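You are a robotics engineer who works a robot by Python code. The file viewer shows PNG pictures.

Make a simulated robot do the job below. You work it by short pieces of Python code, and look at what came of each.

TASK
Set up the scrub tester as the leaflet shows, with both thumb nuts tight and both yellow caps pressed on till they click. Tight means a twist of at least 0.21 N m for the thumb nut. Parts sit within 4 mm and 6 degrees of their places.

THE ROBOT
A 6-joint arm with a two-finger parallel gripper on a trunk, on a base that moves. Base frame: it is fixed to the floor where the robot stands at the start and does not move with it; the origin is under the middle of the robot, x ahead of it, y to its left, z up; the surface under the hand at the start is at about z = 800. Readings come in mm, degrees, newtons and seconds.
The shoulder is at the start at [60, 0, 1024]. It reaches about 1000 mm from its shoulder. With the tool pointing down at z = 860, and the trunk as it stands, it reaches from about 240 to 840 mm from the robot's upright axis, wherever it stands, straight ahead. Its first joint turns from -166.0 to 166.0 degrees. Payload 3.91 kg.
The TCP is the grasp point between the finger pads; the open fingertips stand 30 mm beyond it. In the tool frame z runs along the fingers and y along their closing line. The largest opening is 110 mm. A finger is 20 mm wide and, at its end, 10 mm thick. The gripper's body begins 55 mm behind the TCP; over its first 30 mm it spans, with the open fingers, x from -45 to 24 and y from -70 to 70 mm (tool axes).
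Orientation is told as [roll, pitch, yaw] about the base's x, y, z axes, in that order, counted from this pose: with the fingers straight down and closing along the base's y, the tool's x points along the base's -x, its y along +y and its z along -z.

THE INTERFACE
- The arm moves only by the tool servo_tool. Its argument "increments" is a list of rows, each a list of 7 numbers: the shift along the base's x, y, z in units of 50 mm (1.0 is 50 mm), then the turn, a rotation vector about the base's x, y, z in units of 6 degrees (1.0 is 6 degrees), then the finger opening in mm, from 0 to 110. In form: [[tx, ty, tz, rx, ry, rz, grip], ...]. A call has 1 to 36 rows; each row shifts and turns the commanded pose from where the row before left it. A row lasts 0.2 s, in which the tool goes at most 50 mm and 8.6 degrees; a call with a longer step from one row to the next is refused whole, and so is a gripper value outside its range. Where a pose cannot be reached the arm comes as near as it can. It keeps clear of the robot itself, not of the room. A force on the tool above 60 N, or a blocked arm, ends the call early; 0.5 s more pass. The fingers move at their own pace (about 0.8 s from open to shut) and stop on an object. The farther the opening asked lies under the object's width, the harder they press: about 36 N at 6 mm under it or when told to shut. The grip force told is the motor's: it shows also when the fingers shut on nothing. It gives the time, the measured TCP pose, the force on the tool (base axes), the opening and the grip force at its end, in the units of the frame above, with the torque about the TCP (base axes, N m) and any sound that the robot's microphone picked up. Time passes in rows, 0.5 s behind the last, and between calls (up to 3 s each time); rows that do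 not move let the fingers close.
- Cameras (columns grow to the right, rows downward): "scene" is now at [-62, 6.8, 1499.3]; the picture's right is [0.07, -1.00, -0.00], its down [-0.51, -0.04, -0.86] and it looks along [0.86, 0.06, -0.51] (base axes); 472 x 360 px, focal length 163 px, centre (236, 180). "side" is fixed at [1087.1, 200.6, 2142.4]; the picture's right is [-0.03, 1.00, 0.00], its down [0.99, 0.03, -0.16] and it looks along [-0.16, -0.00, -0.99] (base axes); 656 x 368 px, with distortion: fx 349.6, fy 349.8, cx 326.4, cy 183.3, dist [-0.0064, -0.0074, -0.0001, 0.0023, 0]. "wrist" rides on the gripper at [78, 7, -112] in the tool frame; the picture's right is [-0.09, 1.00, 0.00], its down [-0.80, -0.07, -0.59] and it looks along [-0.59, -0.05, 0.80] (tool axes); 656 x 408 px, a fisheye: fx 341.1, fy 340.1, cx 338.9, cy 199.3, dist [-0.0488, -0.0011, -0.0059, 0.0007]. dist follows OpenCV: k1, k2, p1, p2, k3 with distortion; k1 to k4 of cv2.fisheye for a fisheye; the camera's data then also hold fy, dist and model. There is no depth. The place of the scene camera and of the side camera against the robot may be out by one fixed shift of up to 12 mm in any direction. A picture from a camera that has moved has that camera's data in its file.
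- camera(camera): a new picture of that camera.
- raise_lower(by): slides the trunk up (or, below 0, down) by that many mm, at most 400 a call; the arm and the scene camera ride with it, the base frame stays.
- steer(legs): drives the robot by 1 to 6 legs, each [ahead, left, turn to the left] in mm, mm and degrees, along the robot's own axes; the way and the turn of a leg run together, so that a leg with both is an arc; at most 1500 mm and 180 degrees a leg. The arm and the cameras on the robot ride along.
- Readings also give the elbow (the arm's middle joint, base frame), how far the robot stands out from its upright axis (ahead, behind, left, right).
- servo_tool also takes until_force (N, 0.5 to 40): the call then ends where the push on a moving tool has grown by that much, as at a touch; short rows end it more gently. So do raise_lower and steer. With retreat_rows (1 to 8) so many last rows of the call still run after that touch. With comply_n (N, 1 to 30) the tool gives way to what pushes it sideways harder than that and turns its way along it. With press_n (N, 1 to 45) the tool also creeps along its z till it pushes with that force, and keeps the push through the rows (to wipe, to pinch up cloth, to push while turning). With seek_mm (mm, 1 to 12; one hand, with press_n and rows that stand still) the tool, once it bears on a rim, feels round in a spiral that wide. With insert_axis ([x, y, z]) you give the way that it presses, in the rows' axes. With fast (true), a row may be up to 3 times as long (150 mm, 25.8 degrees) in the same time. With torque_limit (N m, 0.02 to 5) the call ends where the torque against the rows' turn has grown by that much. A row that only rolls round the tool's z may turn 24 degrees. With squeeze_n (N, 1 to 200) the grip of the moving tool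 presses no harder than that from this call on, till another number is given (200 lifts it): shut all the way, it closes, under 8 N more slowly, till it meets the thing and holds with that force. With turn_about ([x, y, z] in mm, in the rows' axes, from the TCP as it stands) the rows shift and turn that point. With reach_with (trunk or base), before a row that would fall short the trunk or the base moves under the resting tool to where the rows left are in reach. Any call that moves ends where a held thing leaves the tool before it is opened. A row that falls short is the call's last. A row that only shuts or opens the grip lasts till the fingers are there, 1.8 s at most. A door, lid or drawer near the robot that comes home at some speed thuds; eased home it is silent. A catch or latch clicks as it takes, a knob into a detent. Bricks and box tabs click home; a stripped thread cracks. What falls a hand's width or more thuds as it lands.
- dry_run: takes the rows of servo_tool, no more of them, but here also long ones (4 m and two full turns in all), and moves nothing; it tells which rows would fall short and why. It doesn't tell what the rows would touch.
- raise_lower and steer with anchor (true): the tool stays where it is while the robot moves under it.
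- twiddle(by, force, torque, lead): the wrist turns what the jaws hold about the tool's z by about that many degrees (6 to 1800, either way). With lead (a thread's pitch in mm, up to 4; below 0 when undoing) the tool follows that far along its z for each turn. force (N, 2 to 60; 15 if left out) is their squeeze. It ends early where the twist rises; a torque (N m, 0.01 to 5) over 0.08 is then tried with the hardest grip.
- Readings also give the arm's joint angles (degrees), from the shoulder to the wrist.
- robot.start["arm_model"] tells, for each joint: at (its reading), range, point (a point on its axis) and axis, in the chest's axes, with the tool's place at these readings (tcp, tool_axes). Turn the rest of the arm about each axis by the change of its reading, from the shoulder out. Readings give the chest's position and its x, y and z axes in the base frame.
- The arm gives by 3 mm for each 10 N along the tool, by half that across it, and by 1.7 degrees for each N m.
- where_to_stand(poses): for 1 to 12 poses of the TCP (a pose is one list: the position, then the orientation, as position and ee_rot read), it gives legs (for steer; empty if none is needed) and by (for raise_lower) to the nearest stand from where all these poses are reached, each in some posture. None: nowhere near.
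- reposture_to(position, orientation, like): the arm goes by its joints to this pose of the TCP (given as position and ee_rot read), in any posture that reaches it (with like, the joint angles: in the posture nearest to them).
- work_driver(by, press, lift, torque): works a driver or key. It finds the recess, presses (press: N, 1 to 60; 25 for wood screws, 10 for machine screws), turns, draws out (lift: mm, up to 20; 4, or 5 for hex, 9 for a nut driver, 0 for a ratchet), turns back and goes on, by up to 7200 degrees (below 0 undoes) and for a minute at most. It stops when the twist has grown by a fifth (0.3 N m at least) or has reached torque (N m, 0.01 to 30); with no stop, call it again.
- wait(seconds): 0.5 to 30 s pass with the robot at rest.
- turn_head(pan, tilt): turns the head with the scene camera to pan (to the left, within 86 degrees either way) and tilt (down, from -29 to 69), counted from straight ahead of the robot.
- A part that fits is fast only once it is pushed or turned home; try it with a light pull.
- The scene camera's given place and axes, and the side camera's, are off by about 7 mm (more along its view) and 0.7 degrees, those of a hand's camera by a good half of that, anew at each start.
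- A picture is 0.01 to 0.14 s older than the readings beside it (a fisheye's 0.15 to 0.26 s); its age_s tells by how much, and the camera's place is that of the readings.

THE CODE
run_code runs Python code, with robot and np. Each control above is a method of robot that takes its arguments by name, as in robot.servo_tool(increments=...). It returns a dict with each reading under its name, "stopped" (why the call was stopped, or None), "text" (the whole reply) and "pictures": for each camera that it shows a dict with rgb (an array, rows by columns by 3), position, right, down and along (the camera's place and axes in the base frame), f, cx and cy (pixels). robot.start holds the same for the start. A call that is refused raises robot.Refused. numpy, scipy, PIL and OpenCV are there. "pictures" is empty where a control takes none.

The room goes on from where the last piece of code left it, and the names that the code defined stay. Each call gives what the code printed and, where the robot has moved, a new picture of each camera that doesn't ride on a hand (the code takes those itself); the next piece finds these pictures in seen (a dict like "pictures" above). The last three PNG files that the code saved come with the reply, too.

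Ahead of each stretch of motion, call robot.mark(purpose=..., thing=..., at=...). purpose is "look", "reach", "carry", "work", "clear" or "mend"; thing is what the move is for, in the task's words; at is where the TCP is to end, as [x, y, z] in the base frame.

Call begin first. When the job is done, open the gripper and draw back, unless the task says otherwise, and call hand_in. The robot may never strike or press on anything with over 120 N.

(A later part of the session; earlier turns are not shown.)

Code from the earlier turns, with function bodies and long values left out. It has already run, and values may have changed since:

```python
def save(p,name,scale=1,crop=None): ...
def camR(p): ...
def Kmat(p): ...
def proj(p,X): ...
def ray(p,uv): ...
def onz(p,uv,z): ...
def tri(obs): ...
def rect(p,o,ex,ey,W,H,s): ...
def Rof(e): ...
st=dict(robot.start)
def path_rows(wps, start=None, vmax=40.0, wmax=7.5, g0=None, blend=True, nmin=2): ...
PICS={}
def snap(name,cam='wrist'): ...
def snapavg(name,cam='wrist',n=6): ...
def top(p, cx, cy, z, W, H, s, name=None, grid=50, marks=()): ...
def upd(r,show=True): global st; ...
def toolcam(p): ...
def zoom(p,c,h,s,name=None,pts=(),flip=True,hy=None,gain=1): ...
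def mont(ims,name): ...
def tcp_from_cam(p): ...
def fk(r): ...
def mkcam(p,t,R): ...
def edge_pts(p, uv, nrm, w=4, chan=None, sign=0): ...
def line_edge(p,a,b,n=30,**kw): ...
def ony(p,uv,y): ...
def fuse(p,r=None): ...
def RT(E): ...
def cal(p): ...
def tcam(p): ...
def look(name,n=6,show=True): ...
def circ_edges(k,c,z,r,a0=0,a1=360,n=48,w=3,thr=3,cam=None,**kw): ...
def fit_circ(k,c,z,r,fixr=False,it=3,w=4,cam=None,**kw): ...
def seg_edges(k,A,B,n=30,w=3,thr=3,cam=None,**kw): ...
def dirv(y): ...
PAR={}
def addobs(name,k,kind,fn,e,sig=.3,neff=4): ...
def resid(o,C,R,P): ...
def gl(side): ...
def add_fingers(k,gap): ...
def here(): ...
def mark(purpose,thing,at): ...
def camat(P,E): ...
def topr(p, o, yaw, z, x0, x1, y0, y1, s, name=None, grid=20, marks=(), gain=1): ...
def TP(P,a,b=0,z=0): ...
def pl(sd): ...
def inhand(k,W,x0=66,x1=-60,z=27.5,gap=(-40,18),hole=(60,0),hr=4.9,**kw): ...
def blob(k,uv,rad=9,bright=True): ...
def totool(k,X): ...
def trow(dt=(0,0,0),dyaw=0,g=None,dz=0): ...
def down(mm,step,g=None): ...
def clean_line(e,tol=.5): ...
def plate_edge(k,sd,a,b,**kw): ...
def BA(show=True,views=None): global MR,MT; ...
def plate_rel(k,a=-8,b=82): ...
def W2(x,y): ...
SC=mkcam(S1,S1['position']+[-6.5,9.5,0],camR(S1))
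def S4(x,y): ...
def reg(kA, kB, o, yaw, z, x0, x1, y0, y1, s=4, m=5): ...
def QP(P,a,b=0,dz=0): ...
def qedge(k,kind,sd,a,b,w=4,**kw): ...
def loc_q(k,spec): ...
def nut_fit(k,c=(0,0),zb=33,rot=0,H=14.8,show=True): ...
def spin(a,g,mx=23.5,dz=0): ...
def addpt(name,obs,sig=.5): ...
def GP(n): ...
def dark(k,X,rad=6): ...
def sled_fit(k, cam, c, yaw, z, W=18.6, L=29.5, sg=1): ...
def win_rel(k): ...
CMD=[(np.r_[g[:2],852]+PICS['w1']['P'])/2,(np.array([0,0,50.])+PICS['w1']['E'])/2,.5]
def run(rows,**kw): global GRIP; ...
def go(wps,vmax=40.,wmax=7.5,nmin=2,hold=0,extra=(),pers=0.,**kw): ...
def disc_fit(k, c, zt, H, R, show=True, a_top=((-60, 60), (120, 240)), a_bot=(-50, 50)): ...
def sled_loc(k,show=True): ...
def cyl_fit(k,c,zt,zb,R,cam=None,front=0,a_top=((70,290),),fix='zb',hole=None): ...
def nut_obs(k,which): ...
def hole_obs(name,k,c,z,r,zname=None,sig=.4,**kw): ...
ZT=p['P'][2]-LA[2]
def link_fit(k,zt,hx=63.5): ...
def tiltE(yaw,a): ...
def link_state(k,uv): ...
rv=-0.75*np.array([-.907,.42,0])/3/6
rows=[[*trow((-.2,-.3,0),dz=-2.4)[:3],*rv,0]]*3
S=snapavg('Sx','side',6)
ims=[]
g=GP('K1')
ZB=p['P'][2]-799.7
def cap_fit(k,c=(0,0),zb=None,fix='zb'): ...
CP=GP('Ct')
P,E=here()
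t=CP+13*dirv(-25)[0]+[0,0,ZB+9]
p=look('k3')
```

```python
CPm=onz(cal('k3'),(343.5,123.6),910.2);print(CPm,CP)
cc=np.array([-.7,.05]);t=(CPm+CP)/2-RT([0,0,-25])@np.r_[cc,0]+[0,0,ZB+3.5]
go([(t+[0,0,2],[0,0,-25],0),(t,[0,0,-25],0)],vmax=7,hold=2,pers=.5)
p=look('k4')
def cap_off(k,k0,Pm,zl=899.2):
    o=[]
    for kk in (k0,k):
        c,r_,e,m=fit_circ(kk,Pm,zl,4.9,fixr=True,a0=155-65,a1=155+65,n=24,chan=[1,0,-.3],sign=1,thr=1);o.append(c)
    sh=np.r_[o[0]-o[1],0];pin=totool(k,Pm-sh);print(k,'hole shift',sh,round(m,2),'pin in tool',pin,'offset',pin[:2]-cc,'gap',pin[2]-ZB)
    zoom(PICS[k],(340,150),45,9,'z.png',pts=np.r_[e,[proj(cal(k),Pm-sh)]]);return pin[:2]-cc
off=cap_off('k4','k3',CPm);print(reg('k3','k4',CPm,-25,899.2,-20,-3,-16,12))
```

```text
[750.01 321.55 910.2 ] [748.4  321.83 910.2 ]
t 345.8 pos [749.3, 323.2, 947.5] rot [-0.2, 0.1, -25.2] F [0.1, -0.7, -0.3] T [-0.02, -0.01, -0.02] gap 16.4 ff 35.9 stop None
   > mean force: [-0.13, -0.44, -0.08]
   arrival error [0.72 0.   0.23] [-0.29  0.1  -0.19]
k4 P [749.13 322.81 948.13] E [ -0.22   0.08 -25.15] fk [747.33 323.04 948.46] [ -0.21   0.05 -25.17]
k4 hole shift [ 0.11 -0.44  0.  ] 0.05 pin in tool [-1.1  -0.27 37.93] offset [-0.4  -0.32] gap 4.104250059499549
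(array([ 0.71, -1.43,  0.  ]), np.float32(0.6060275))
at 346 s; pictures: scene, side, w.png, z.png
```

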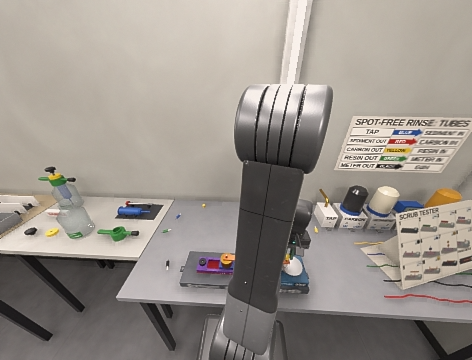

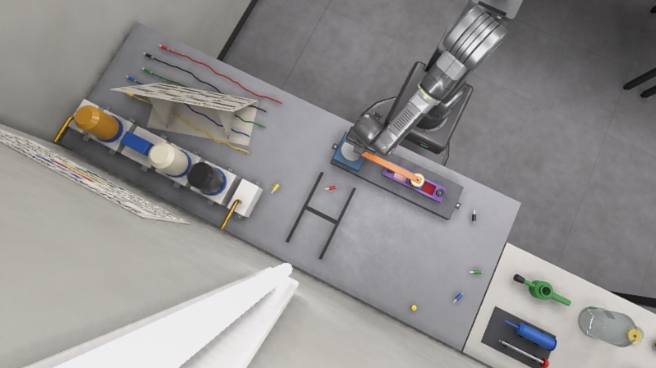

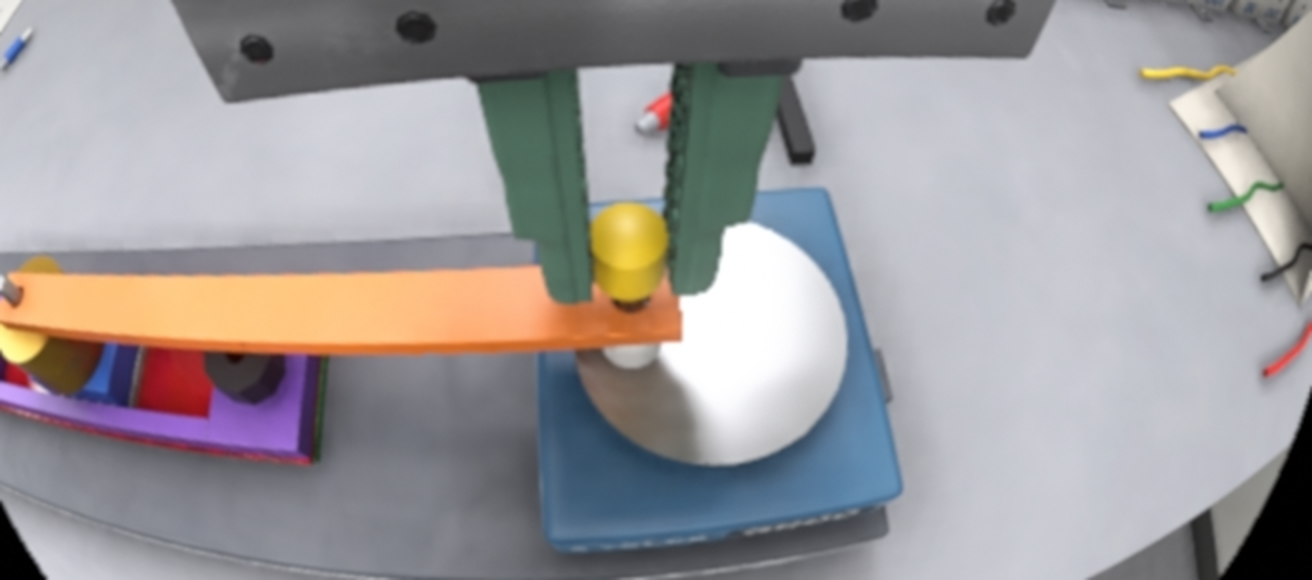

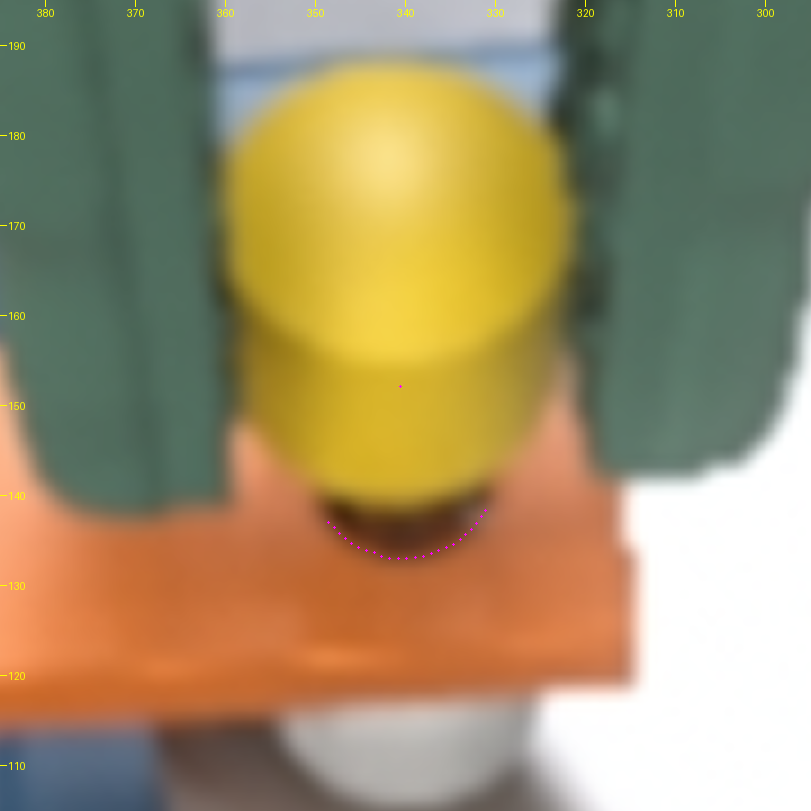

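```python
run([trow((-.1,-.25,0),dz=-1.5)]+down(13,1.1),until_force=4)
p=look('k5');print(p['P'][2]-ZB)
cap_fit('k5')
def link_ref(k,Pm,end=-1):
    # link's front top edge and the spacer/weight are hidden at times; use the link's far edge and its end
    q=cal(k);d,n=dirv(64.7);c=np.r_[Pm[:2],899.2]
    e1_=seg_edges(k,c-end*40*d-11*n,c-end*90*d-11*n,20,w=5,chan=[1,0,-1]);e2_=seg_edges(k,c+end*12.5*d+9*n,c+end*12.5*d+4.5*n,8,w=5,chan=[0,1,0])
    X1=onz(q,clean_line(e1_),899.2)-c;X2=onz(q,e2_,899.2)-c
    return np.median(X1@n)*n+np.median(X2@d)*d
for k in ['k4','k5']: print(k,totool(k,CPm+link_ref(k,CPm)-link_ref('k3',CPm))-np.r_[cc,ZB])
zoom(p,(340,150),45,9,'z.png')
```

```text
t 349.1 pos [747.9, 321.6, 936.1] rot [-0.2, 0.1, -25.2] F [-0.3, 1.0, 1.3] T [0.04, 0.0, -0.04] gap 16.4 ff 36.3 stop stopped in row 13: the force on the tool changed by as much as was asked; the commanded pose now lies on the row's line, as far along as the tool got
   > stopped in row 13: the force on the tool changed by as much as was asked; the commanded pose now lies on the row's line, as far along as the tool got
k5 P [748.09 322.3  936.34] E [ -0.17   0.1  -25.13] fk [747.5  321.84 936.55] [ -0.3   -0.04 -25.08]
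902.5132428846002
k5 x,y,zt,zb,R [-0.66  0.06 18.72 33.82  8.91] 0.05554208266770555
k4 [-0.44 -0.44  4.1 ]
k5 [-0.79  2.16 -7.7 ]
at 349 s; pictures: scene, side, w.png, z.png
```

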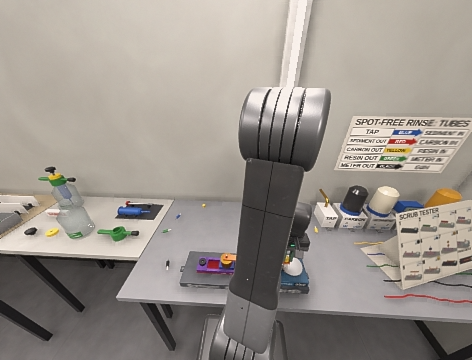

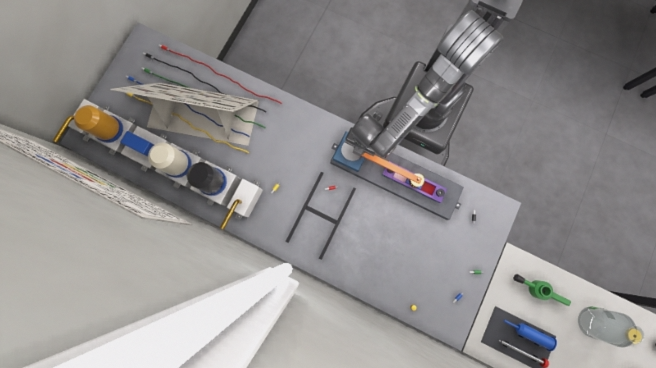

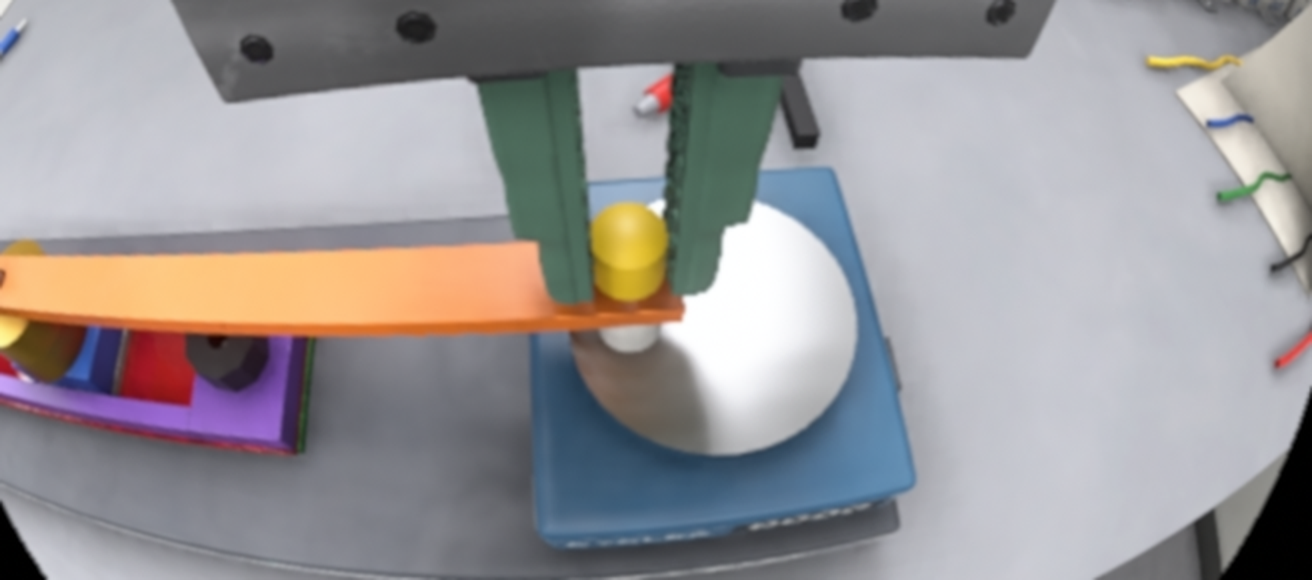

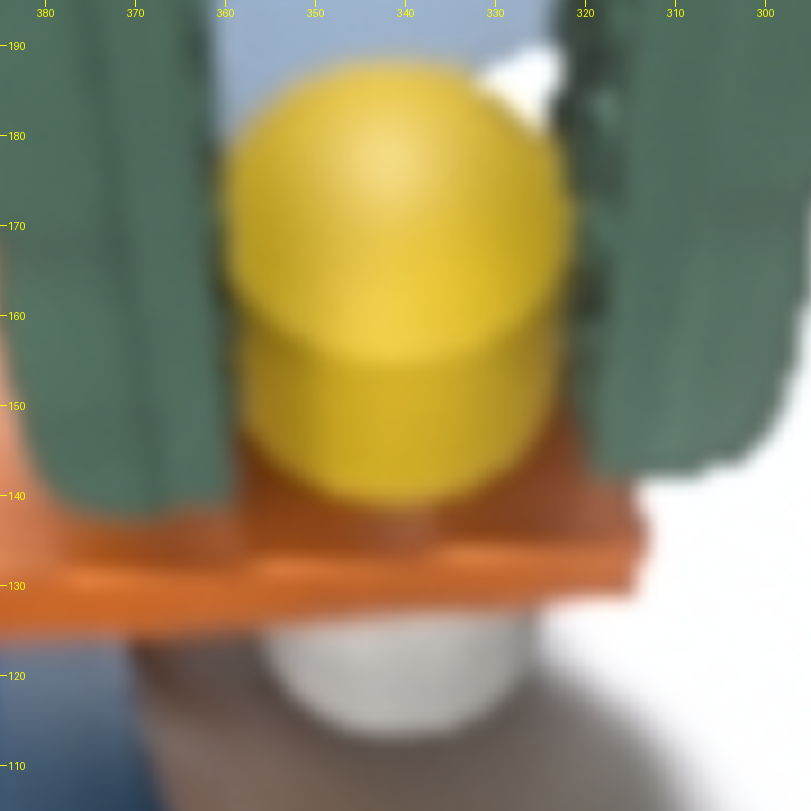

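```python
mark('work','yellow cap',[748,322,934])
run([[0]*7]*8,press_n=25)
p=look('k6');print(p['P'][2]-ZB)
cap_fit('k6',fix='R');cap_fit('k6')
zoom(p,(340,150),45,9,'z.png')
```

```text
t 350.8 pos [748.0, 321.9, 934.3] rot [0.0, 0.1, -25.2] F [-2.4, -0.3, 23.7] T [-0.05, 0.06, -0.06] gap 16.4 ff 36.2 stop None
   > mean force: [-3.02, 0.1, 20.63]
   > heard: snap
k6 P [748.02 321.34 933.96] E [  0.02  -0.03 -25.05] fk [747.89 322.91 934.28] [ -0.     0.01 -24.98]
900.1395826157225
k6 x,y,zt,zb,R [-1.39  0.02 19.96 35.15  9.  ] 0.05338494935436078
k6 x,y,zt,zb,R [-0.63  0.08 18.76 33.82  8.91] 0.05307540046578385
at 351 s; pictures: scene, side, w.png, z.png
```

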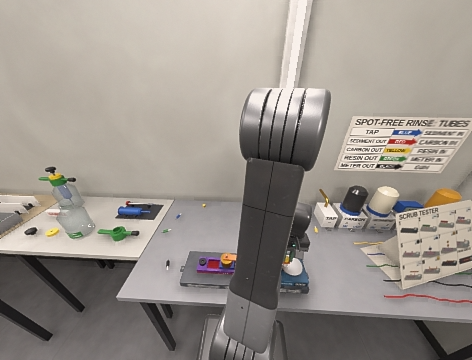

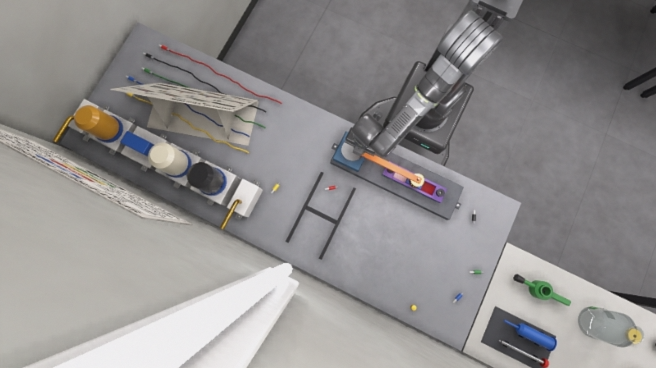

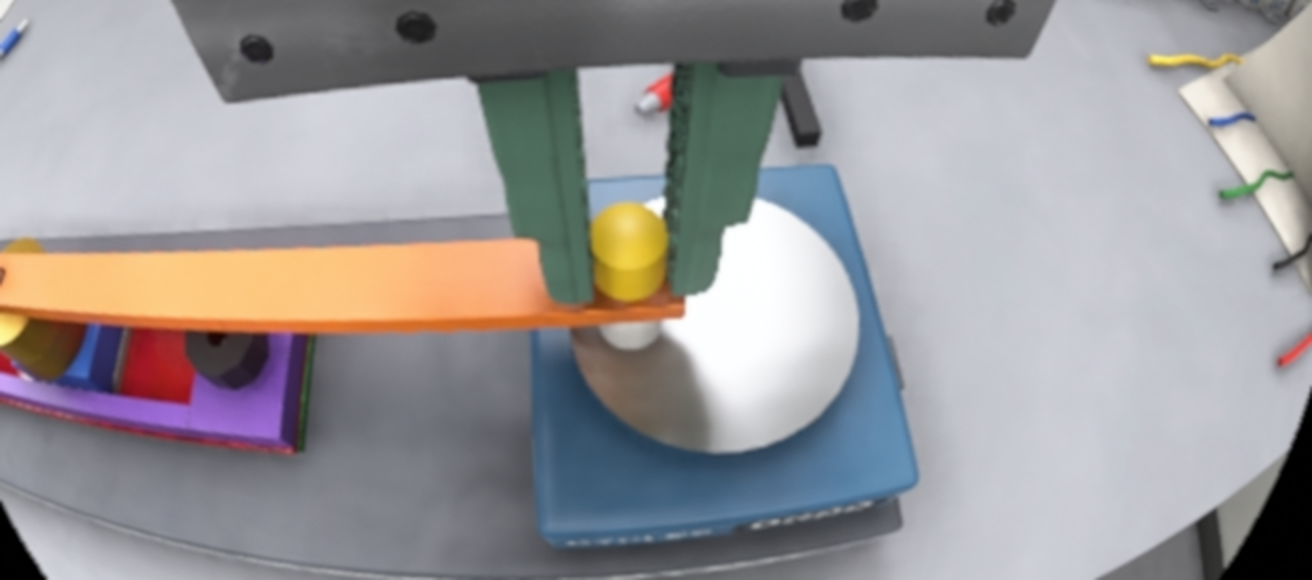

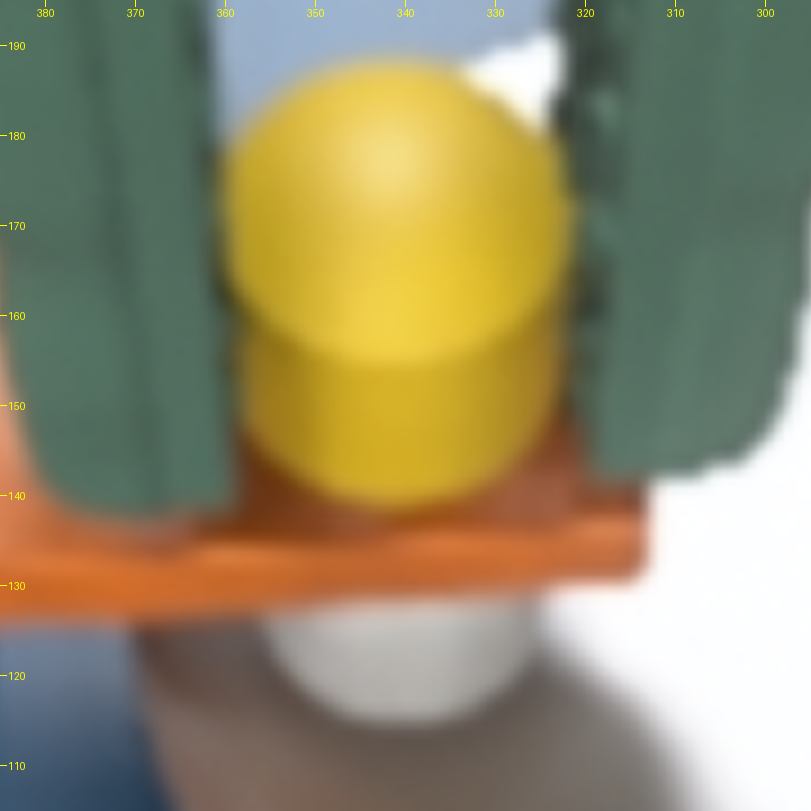

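```python
run(down(-7.6,2.6)+[[0]*7]*2)
f=st['contact_force'][2]
if f>-2.5:
    run(down(-min(2.0,(f+4)*.3),1)+[[0]*7]*3)
```

```text
t 351.9 pos [748.1, 321.9, 934.3] rot [-0.1, 0.2, -25.2] F [-3.8, -1.1, 3.2] T [-0.06, 0.1, -0.01] gap 16.4 ff 35.7 stop None
   > mean force: [-4.0, 0.27, 3.23]
   arrival error [ 0.05  0.27 -7.52] [-0.13  0.18 -0.08]
t 353.0 pos [748.1, 321.8, 934.3] rot [-0.1, 0.1, -25.1] F [-2.5, 1.8, -2.4] T [-0.01, 0.05, 0.03] gap 16.4 ff 36.8 stop None
   > mean force: [-2.26, 2.06, -1.8]
   arrival error [ 0.28  0.58 -5.59] [0.02 0.09 0.05]
at 353 s; pictures: scene, side
```

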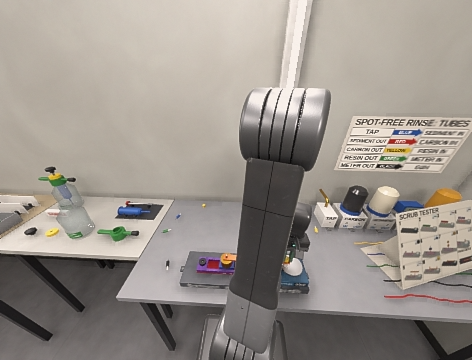

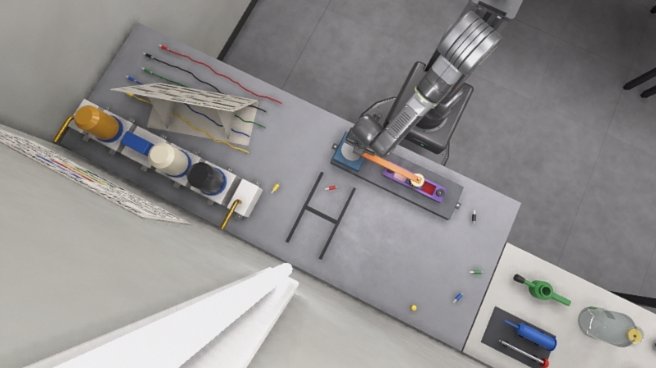

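```python
BA(['K']);K2=GP('K2');nw=dirv(-25)[0]
for k,pts in [('k1',[W2(5,378),W2(200,225),W2(400,100)]),('w1',[W2(880,163),W2(1000,350),W2(1105,570)]),('f1',[W2(1060,45),W2(1170,260)])]:
    Wl=onz(cal(k),pts,800);print(k,(Wl-K2)@nw,(Wl-K2)@dirv(-25)[1])
S=snapavg('Sx','side',6);P,E=here()
mont([topr(mkcam(S,SC['position'],camR(S)),P,-25,P[2]+h,-130,130,-130,130,2,grid=20,gain=1.4) for h in (75,140,205)],'z.png')
print(robot.dry_run(increments=path_rows([([1000,420,960],[0,0,-25],30),([K2[0],K2[1],900],[0,0,-25],30),([K2[0],K2[1],833],[0,0,-25],30)]))['text'])
```

```text
mount [ 2.66 -0.61  1.63  0.17 -0.58 -0.21] sd [0.21 0.12 0.33 0.03 0.06 0.04]
K1x=1197.89(0.49)  K1y=420.69(0.28)  K1z=815.91(0.71)  K2x=1307.47(1.26)  K2y=533.58(0.59)  K2z=814.76(1.06)
rms {('pl-1_-8', 'g5'): 0.68, ('qend1_-26', 'n13'): 0.7, ('qside1_-210', 'n14'): 1.0, ('qside-1_-210', 'n14'): 0.63, ('qin1_-170', 'n14'): 0.81, ('Ct', 'm4'): 0.69, ('qside-1_-165', 'b3'): 0.67, ('qin1_-165', 'b4'): 1.02, ('K2', 'n15'): 0.77} med 0.19 pose corr max [1.07 0.89 2.67 0.08 0.06 0.3 ]
k1 [61.37 62.51 62.62] [  64.85  -50.36 -136.63]
w1 [63.55 63.84 62.15] [ -52.84 -124.5  -201.95]
f1 [62.27 61.25] [ 23.01 -87.44]
every row is in reach
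at 353 s; pictures: scene, side, z.png
```

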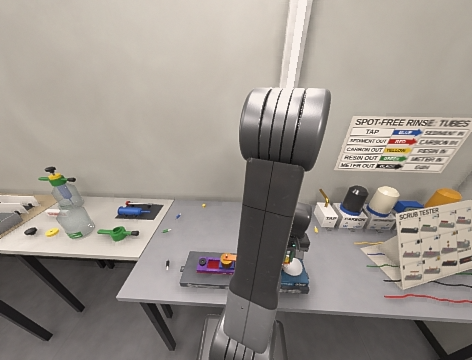

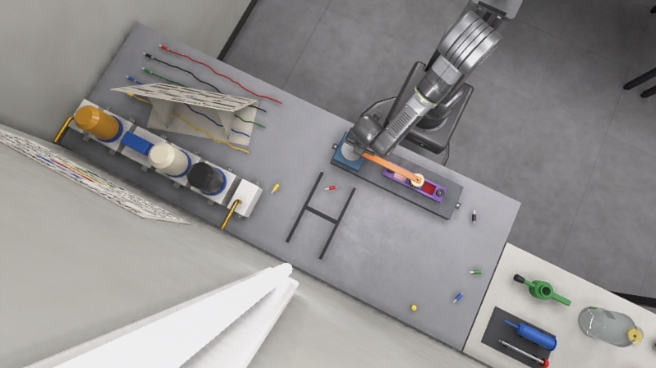

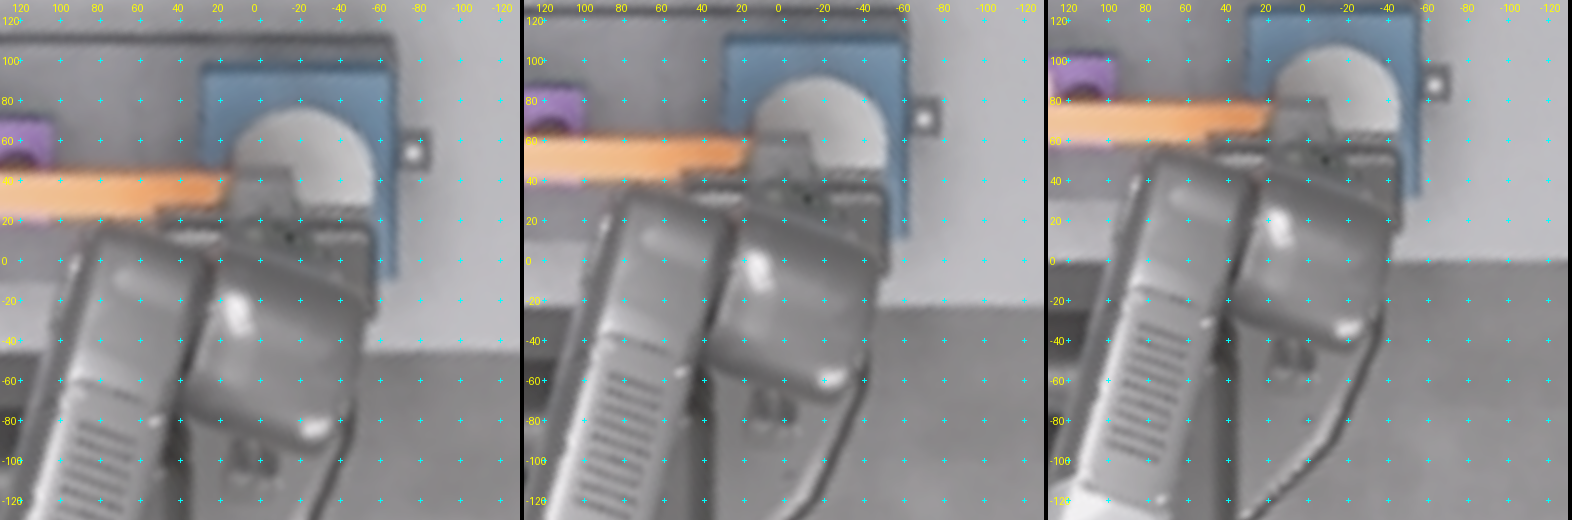

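```python
P,E=here()
mark('clear','yellow cap',P+[0,0,30])
run([[0,0,-.01,0,0,0,26],[0,0,0,0,0,0,30]])
P,E=here();CMD[:]=[P,E,1.]
g=K2
mark('reach','yellow cap',[g[0],g[1],834])
go([(P+[1,0,28],[0,0,-25],30),(P+[55,20,32],[0,0,-25],30),([g[0]-50,g[1]-12,900],[0,0,-25],30),([g[0]-5,g[1],880],[0,0,-25],30),([g[0]-.5,g[1],856],[0,0,-25],30)],vmax=36,hold=1)
p=look('j1')
xs=cyl_fit('j1',g,814.8,799.7,9,front=155,a_top=((0,359),),fix='zt')
```

```text
t 354.6 pos [748.7, 321.9, 934.9] rot [-0.1, 0.1, -25.1] F [0.0, -0.1, -0.1] T [-0.01, 0.03, -0.01] gap 29.4 ff 0.0 stop None
   arrival error [ 0.65  0.51 -3.29] [ 0.02  0.07 -0.01]
t 359.8 pos [1306.2, 534.4, 855.6] rot [0.0, -0.3, -25.0] F [0.4, -0.1, -0.1] T [0.02, 0.0, 0.0] gap 29.4 ff 0.3 stop None
   arrival error [-0.02  0.41  0.32] [ 0.04 -0.24 -0.01]
j1 P [1306.95  533.99  856.32] E [  0.04  -0.24 -25.01] fk [1305.84  534.83  856.62] [  0.04  -0.21 -25.08]
j1 x,y,zt,zb,R [1306.78  532.52  814.8   800.27    9.21] 0.057462463327393465
at 360 s; pictures: scene, side, w.png
```

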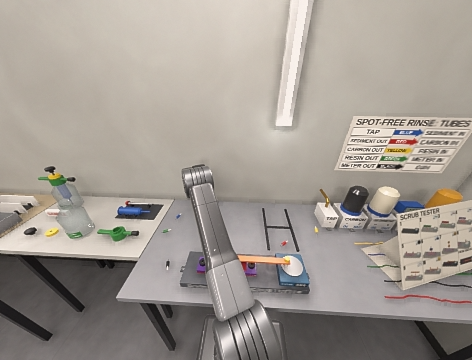

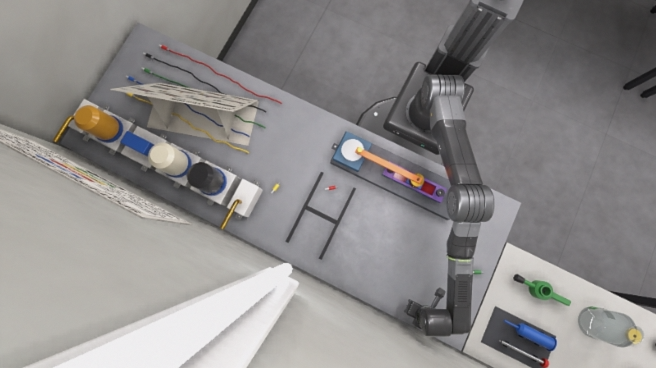

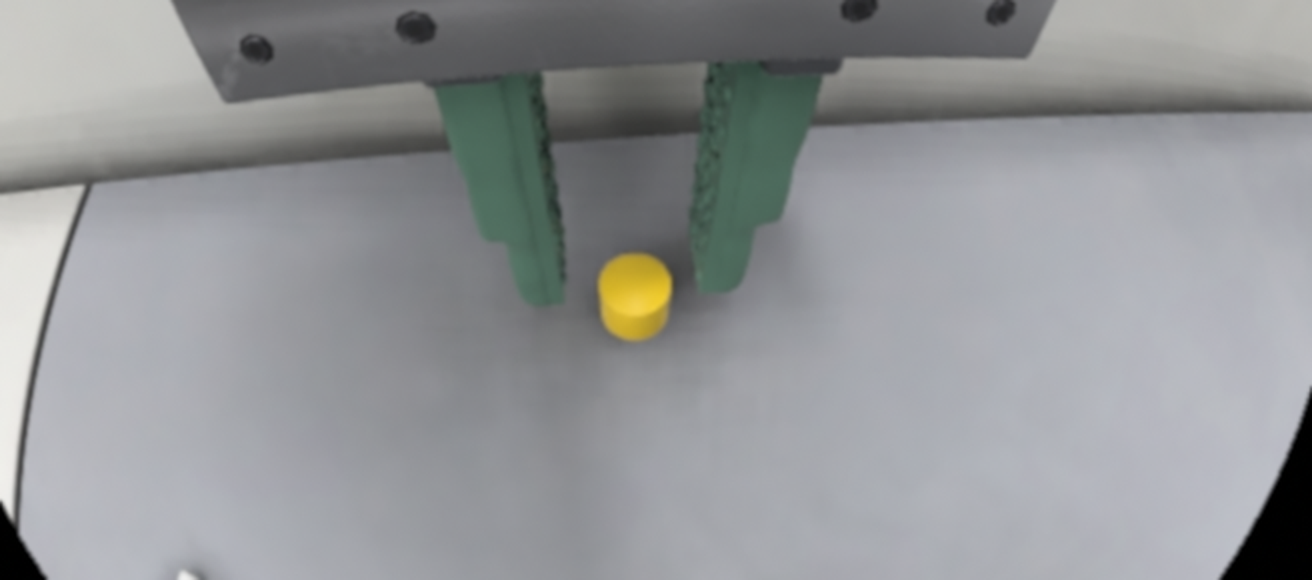

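```python
go([([1306.5,532.8,833.5],[0,0,-25],27)],vmax=10,pers=.3)
run([[0,0,0,0,0,0,0]],squeeze_n=45)
p=look('j2',show=False);ZB=p['P'][2]-799.7;print(ZB)
assert 14<st['finger_gap']<20
cap_fit('j2');cap_fit('j2',fix='R')
PIN=GP('P')
P,E=here();t=PIN+13*dirv(-25)[0]+[0,0,ZB+9]
mark('carry','yellow cap',[PIN[0],PIN[1],902+ZB])
go([(P+[-8,2,42],[0,0,-25],0),([1060,530,958],[0,0,-25],0),(t+[25,0,6],[0,0,-25],0),(t,[0,0,-25],0)],vmax=36,hold=2)
p=look('j3')
xc=cap_fit('j3');cap_fit('j3',fix='R')
zoom(p,(340,135),60,7,'z.png',pts=proj(cal(p),[PIN]))
```

```text
t 361.2 pos [1305.4, 531.6, 833.2] rot [0.0, -0.2, -25.0] F [-0.6, 0.1, -0.2] T [0.0, 0.01, -0.01] gap 26.6 ff 0.0 stop None
   arrival error [-0.89 -0.98 -0.44] [-0.01 -0.21 -0.05]
t 362.0 pos [1305.3, 531.4, 833.2] rot [-0.1, -0.1, -25.1] F [-0.5, -0.3, -0.4] T [-0.03, 0.01, -0.01] gap 16.8 ff 36.3 stop None
   > mean force: [0.54, 0.25, 0.12]
j2 P [1305.54  531.53  832.98] E [ -0.1  -0.1 -25.1] fk [1304.5   531.98  833.15] [ -0.14  -0.07 -25.05]
33.27536056533961
j2 x,y,zt,zb,R [-0.94 -0.03 18.32 33.28  9.03] 0.07435877055987472
j2 x,y,zt,zb,R [-0.65 -0.01 17.86 32.75  9.  ] 0.06007727469808
t 366.4 pos [859.5, 527.1, 952.7] rot [-0.1, -0.1, -25.1] F [-0.6, 0.3, -0.1] T [-0.02, -0.02, 0.03] gap 16.8 ff 35.9 stop None
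   > mean force: [-0.08, -0.15, -0.36]
   arrival error [-0.68 -0.35  0.17] [-0.09 -0.1  -0.06]
j3 P [859.82 527.68 952.83] E [ -0.09  -0.1  -25.06] fk [859.88 528.95 953.53] [ -0.12  -0.06 -25.01]
j3 x,y,zt,zb,R [-1.    0.04 18.47 33.28  8.93] 0.04941125111737765
j3 x,y,zt,zb,R [-1.63 -0.01 19.45 34.36  9.  ] 0.050894448620106836
at 366 s; pictures: scene, side, w.png, z.png
```

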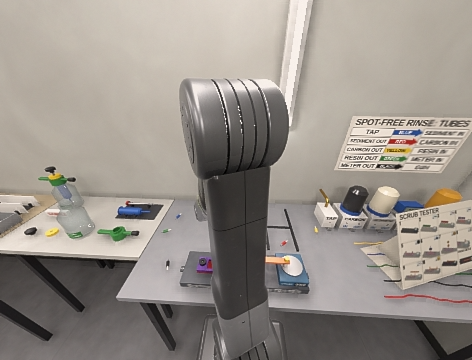

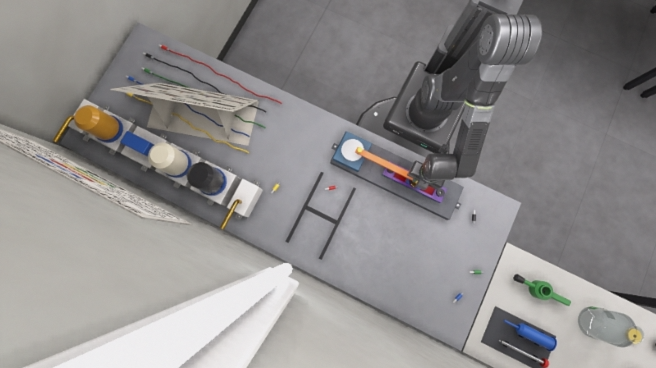

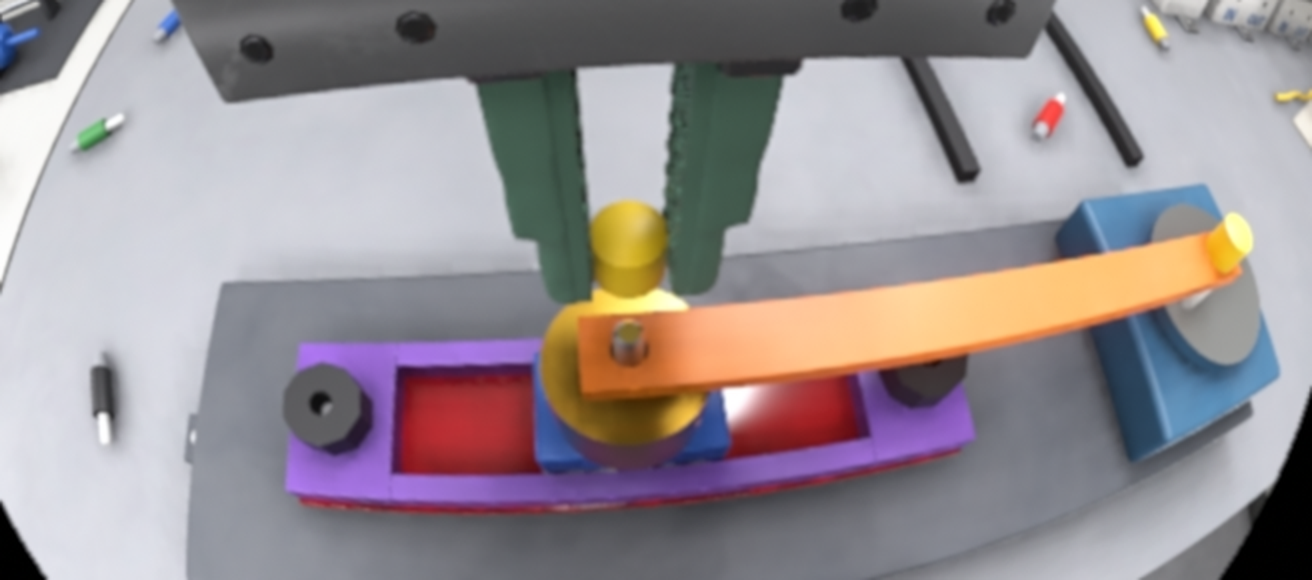

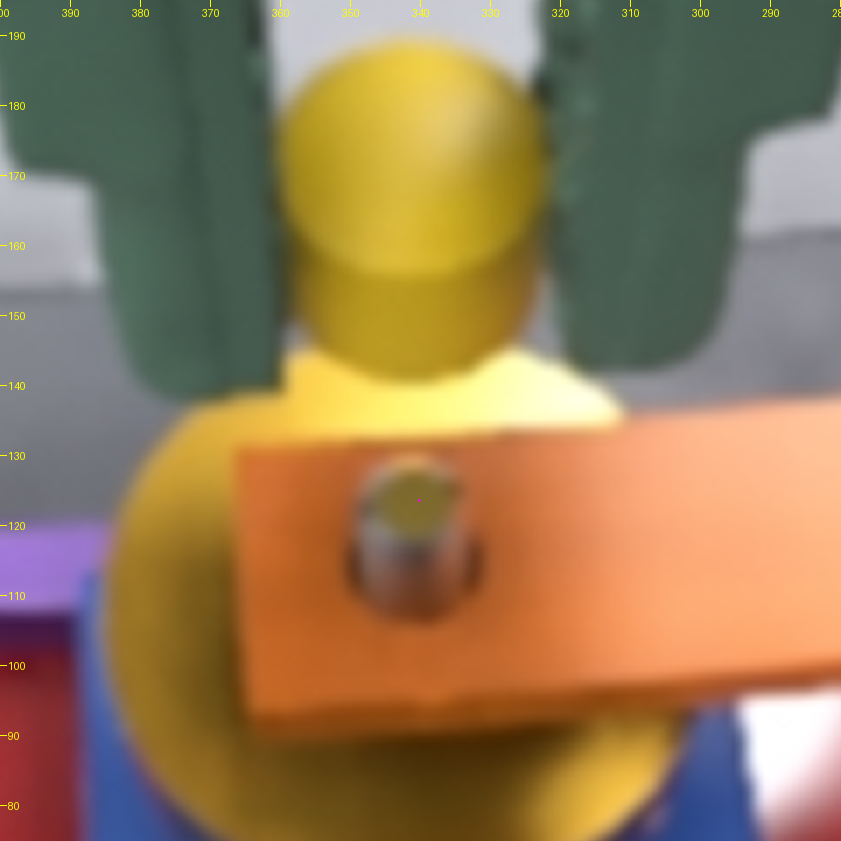

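```python
Pm=onz(cal('j3'),(340.9,123.3),910.3);print(Pm,PIN)
cc=np.array([-.95,0]);t=Pm-RT([0,0,-25])@np.r_[cc,0]+[0,0,ZB+3.3]
go([(t+[0,0,2],[0,0,-25],0),(t,[0,0,-25],0)],vmax=7,hold=2,pers=.5)
p=look('j4',show=False)
off=cap_off('j4','j3',Pm)
if np.linalg.norm(off)<1.4:
    run([trow((*(off*.85),0),dz=-.6)]+down(15,1.1),until_force=4)
    p=look('j5');print(p['P'][2]-ZB);cap_fit('j5')
    for k in ['j4','j5']: print(k,totool(k,Pm+link_ref(k,Pm,1)-link_ref('j3',Pm,1))-np.r_[cc,ZB])
    zoom(p,(340,150),45,9,'z2.png')
```

```text
[848.89 533.91 910.3 ] [848.72 533.53 910.39]
t 367.7 pos [848.7, 534.9, 947.8] rot [-0.1, -0.2, -25.1] F [-0.6, 0.9, -0.2] T [-0.03, 0.01, 0.01] gap 16.8 ff 35.9 stop None
   > mean force: [0.0, 0.0, 0.13]
   arrival error [0.69 0.45 0.95] [-0.12 -0.18 -0.13]
j4 P [848.97 534.9  947.76] E [ -0.09  -0.14 -25.11] fk [849.11 536.11 947.93] [ -0.06  -0.16 -25.11]
j4 hole shift [-0.86  0.48  0.  ] 0.05 pin in tool [-1.23 -0.94 37.47] offset [-0.28 -0.94] gap 4.191793897900034
t 371.2 pos [848.9, 535.1, 934.5] rot [-0.1, -0.1, -25.1] F [-1.6, -0.2, 2.3] T [0.01, 0.06, -0.01] gap 16.8 ff 36.6 stop stopped in row 15: the force on the tool changed by as much as was asked; the commanded pose now lies on the row's line, as far along as the tool got
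   > stopped in row 15: the force on the tool changed by as much as was asked; the commanded pose now lies on the row's line, as far along as the tool got
j5 P [849.23 534.92 934.75] E [ -0.13  -0.08 -25.08] fk [848.68 535.61 935.06] [ -0.11  -0.07 -25.1 ]
901.4740515691484
j5 x,y,zt,zb,R [-0.76  0.04 18.05 33.28  8.96] 0.05379752110967306
j4 [-0.26 -0.82  4.19]
j5 [-0.11 -2.29 -8.82]
at 371 s; pictures: scene, side, z.png, w.png, z2.png
```

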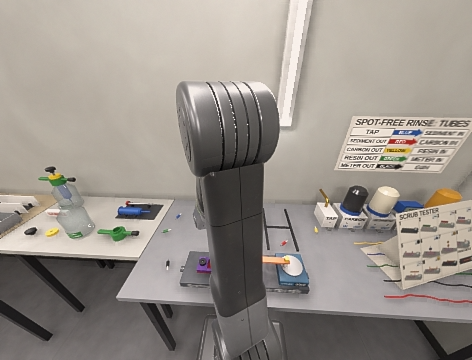

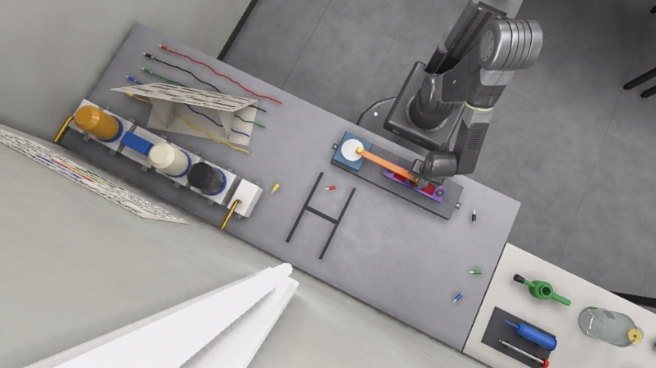

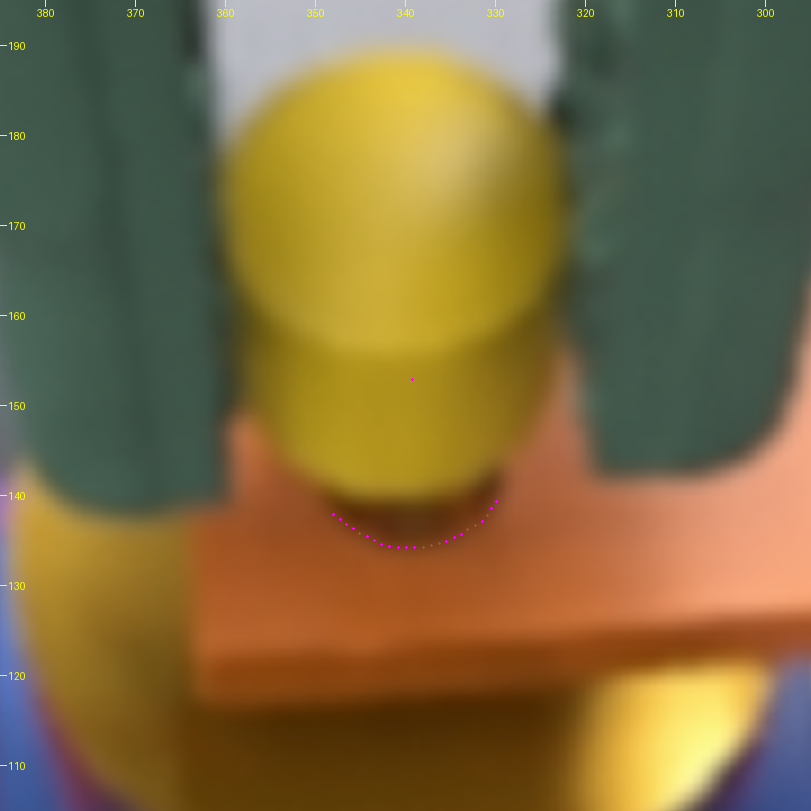

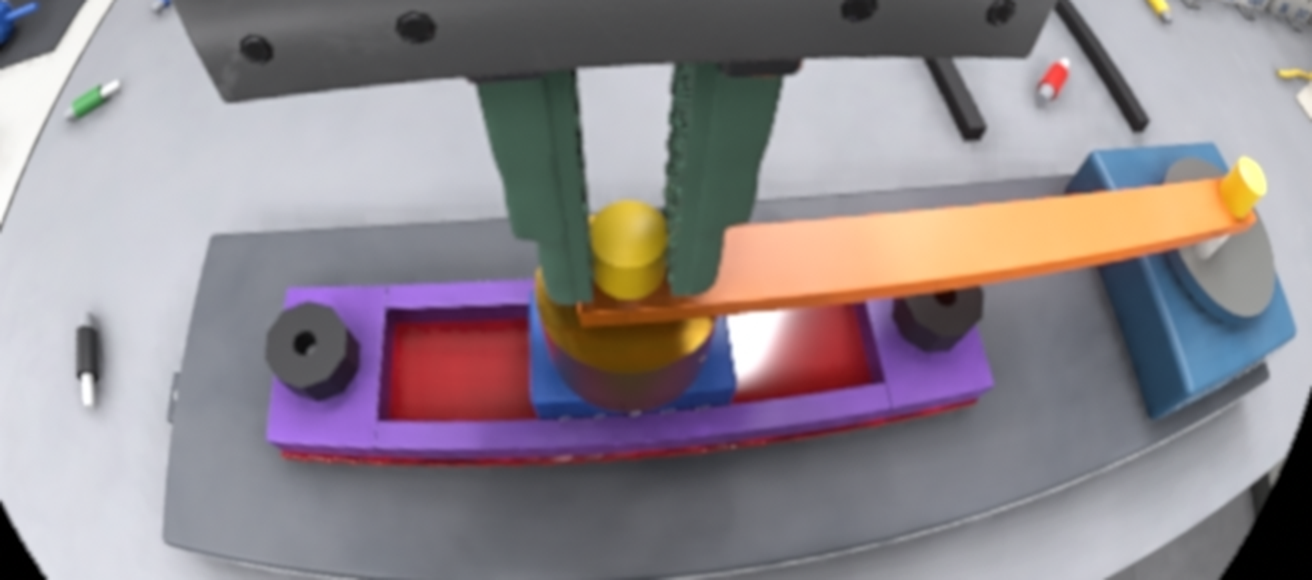

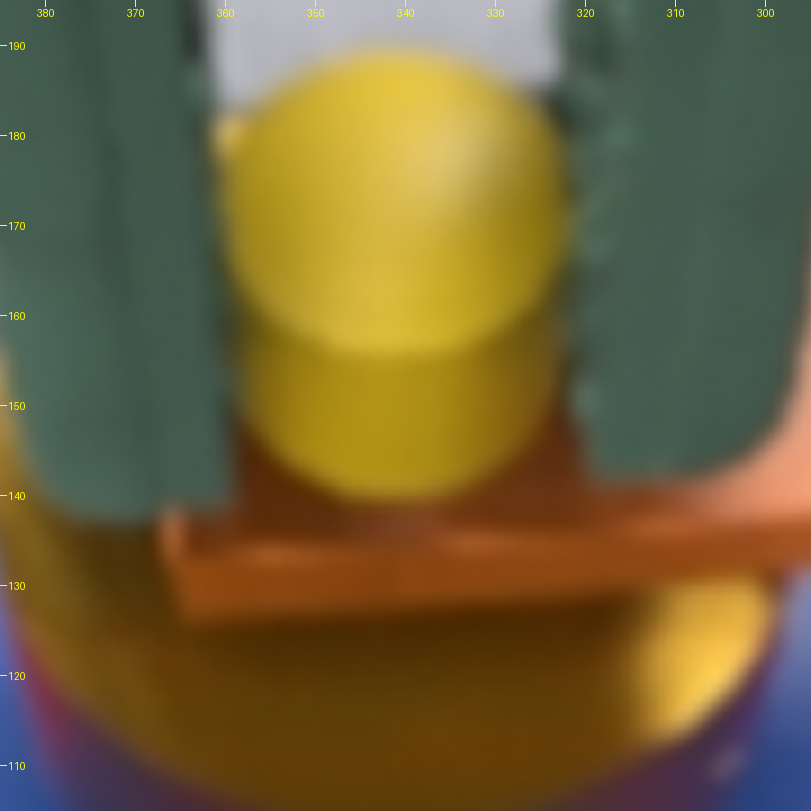

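```python
mark('work','yellow cap',[849,535,932.5])
r=run([[0]*7]*8,press_n=25)
p=look('j6');print(p['P'][2]-ZB);cap_fit('j6')
if 'heard' in r['text']:
    f=st['contact_force'][2]
    run(down(-f*.36,2.8)+[[0]*7]*2)
    f=st['contact_force'][2]
    if f>-2: run(down(-min(2.0,(f+3)*.36),1)+[[0]*7]*3)
    p=look('j7');print(p['P'][2]-ZB)
```

```text
t 372.9 pos [848.3, 534.6, 933.2] rot [-0.1, -0.2, -24.9] F [-0.9, -0.6, 25.1] T [0.02, 0.12, 0.0] gap 16.8 ff 36.4 stop None
   > mean force: [-2.66, -0.19, 21.26]
   > heard: snap
j6 P [848.06 534.14 933.2 ] E [ -0.09  -0.21 -24.97] fk [848.19 535.4  932.82] [ -0.09  -0.25 -25.03]
899.9261209471114
j6 x,y,zt,zb,R [-0.79  0.04 18.05 33.28  8.97] 0.0534124216249543
t 374.2 pos [848.5, 534.6, 933.4] rot [-0.1, 0.1, -25.1] F [-2.4, 0.1, -3.9] T [-0.01, 0.07, 0.01] gap 16.8 ff 36.0 stop None
   > mean force: [-0.69, -0.18, -3.09]
   arrival error [ 1.39  1.17 -8.71] [-0.02  0.17 -0.11]
j7 P [849.45 535.31 933.52] E [ -0.11  -0.03 -25.08] fk [847.53 534.91 934.38] [ -0.1   -0.06 -25.1 ]
900.2495377661565
at 374 s; pictures: scene, side, w.png
```

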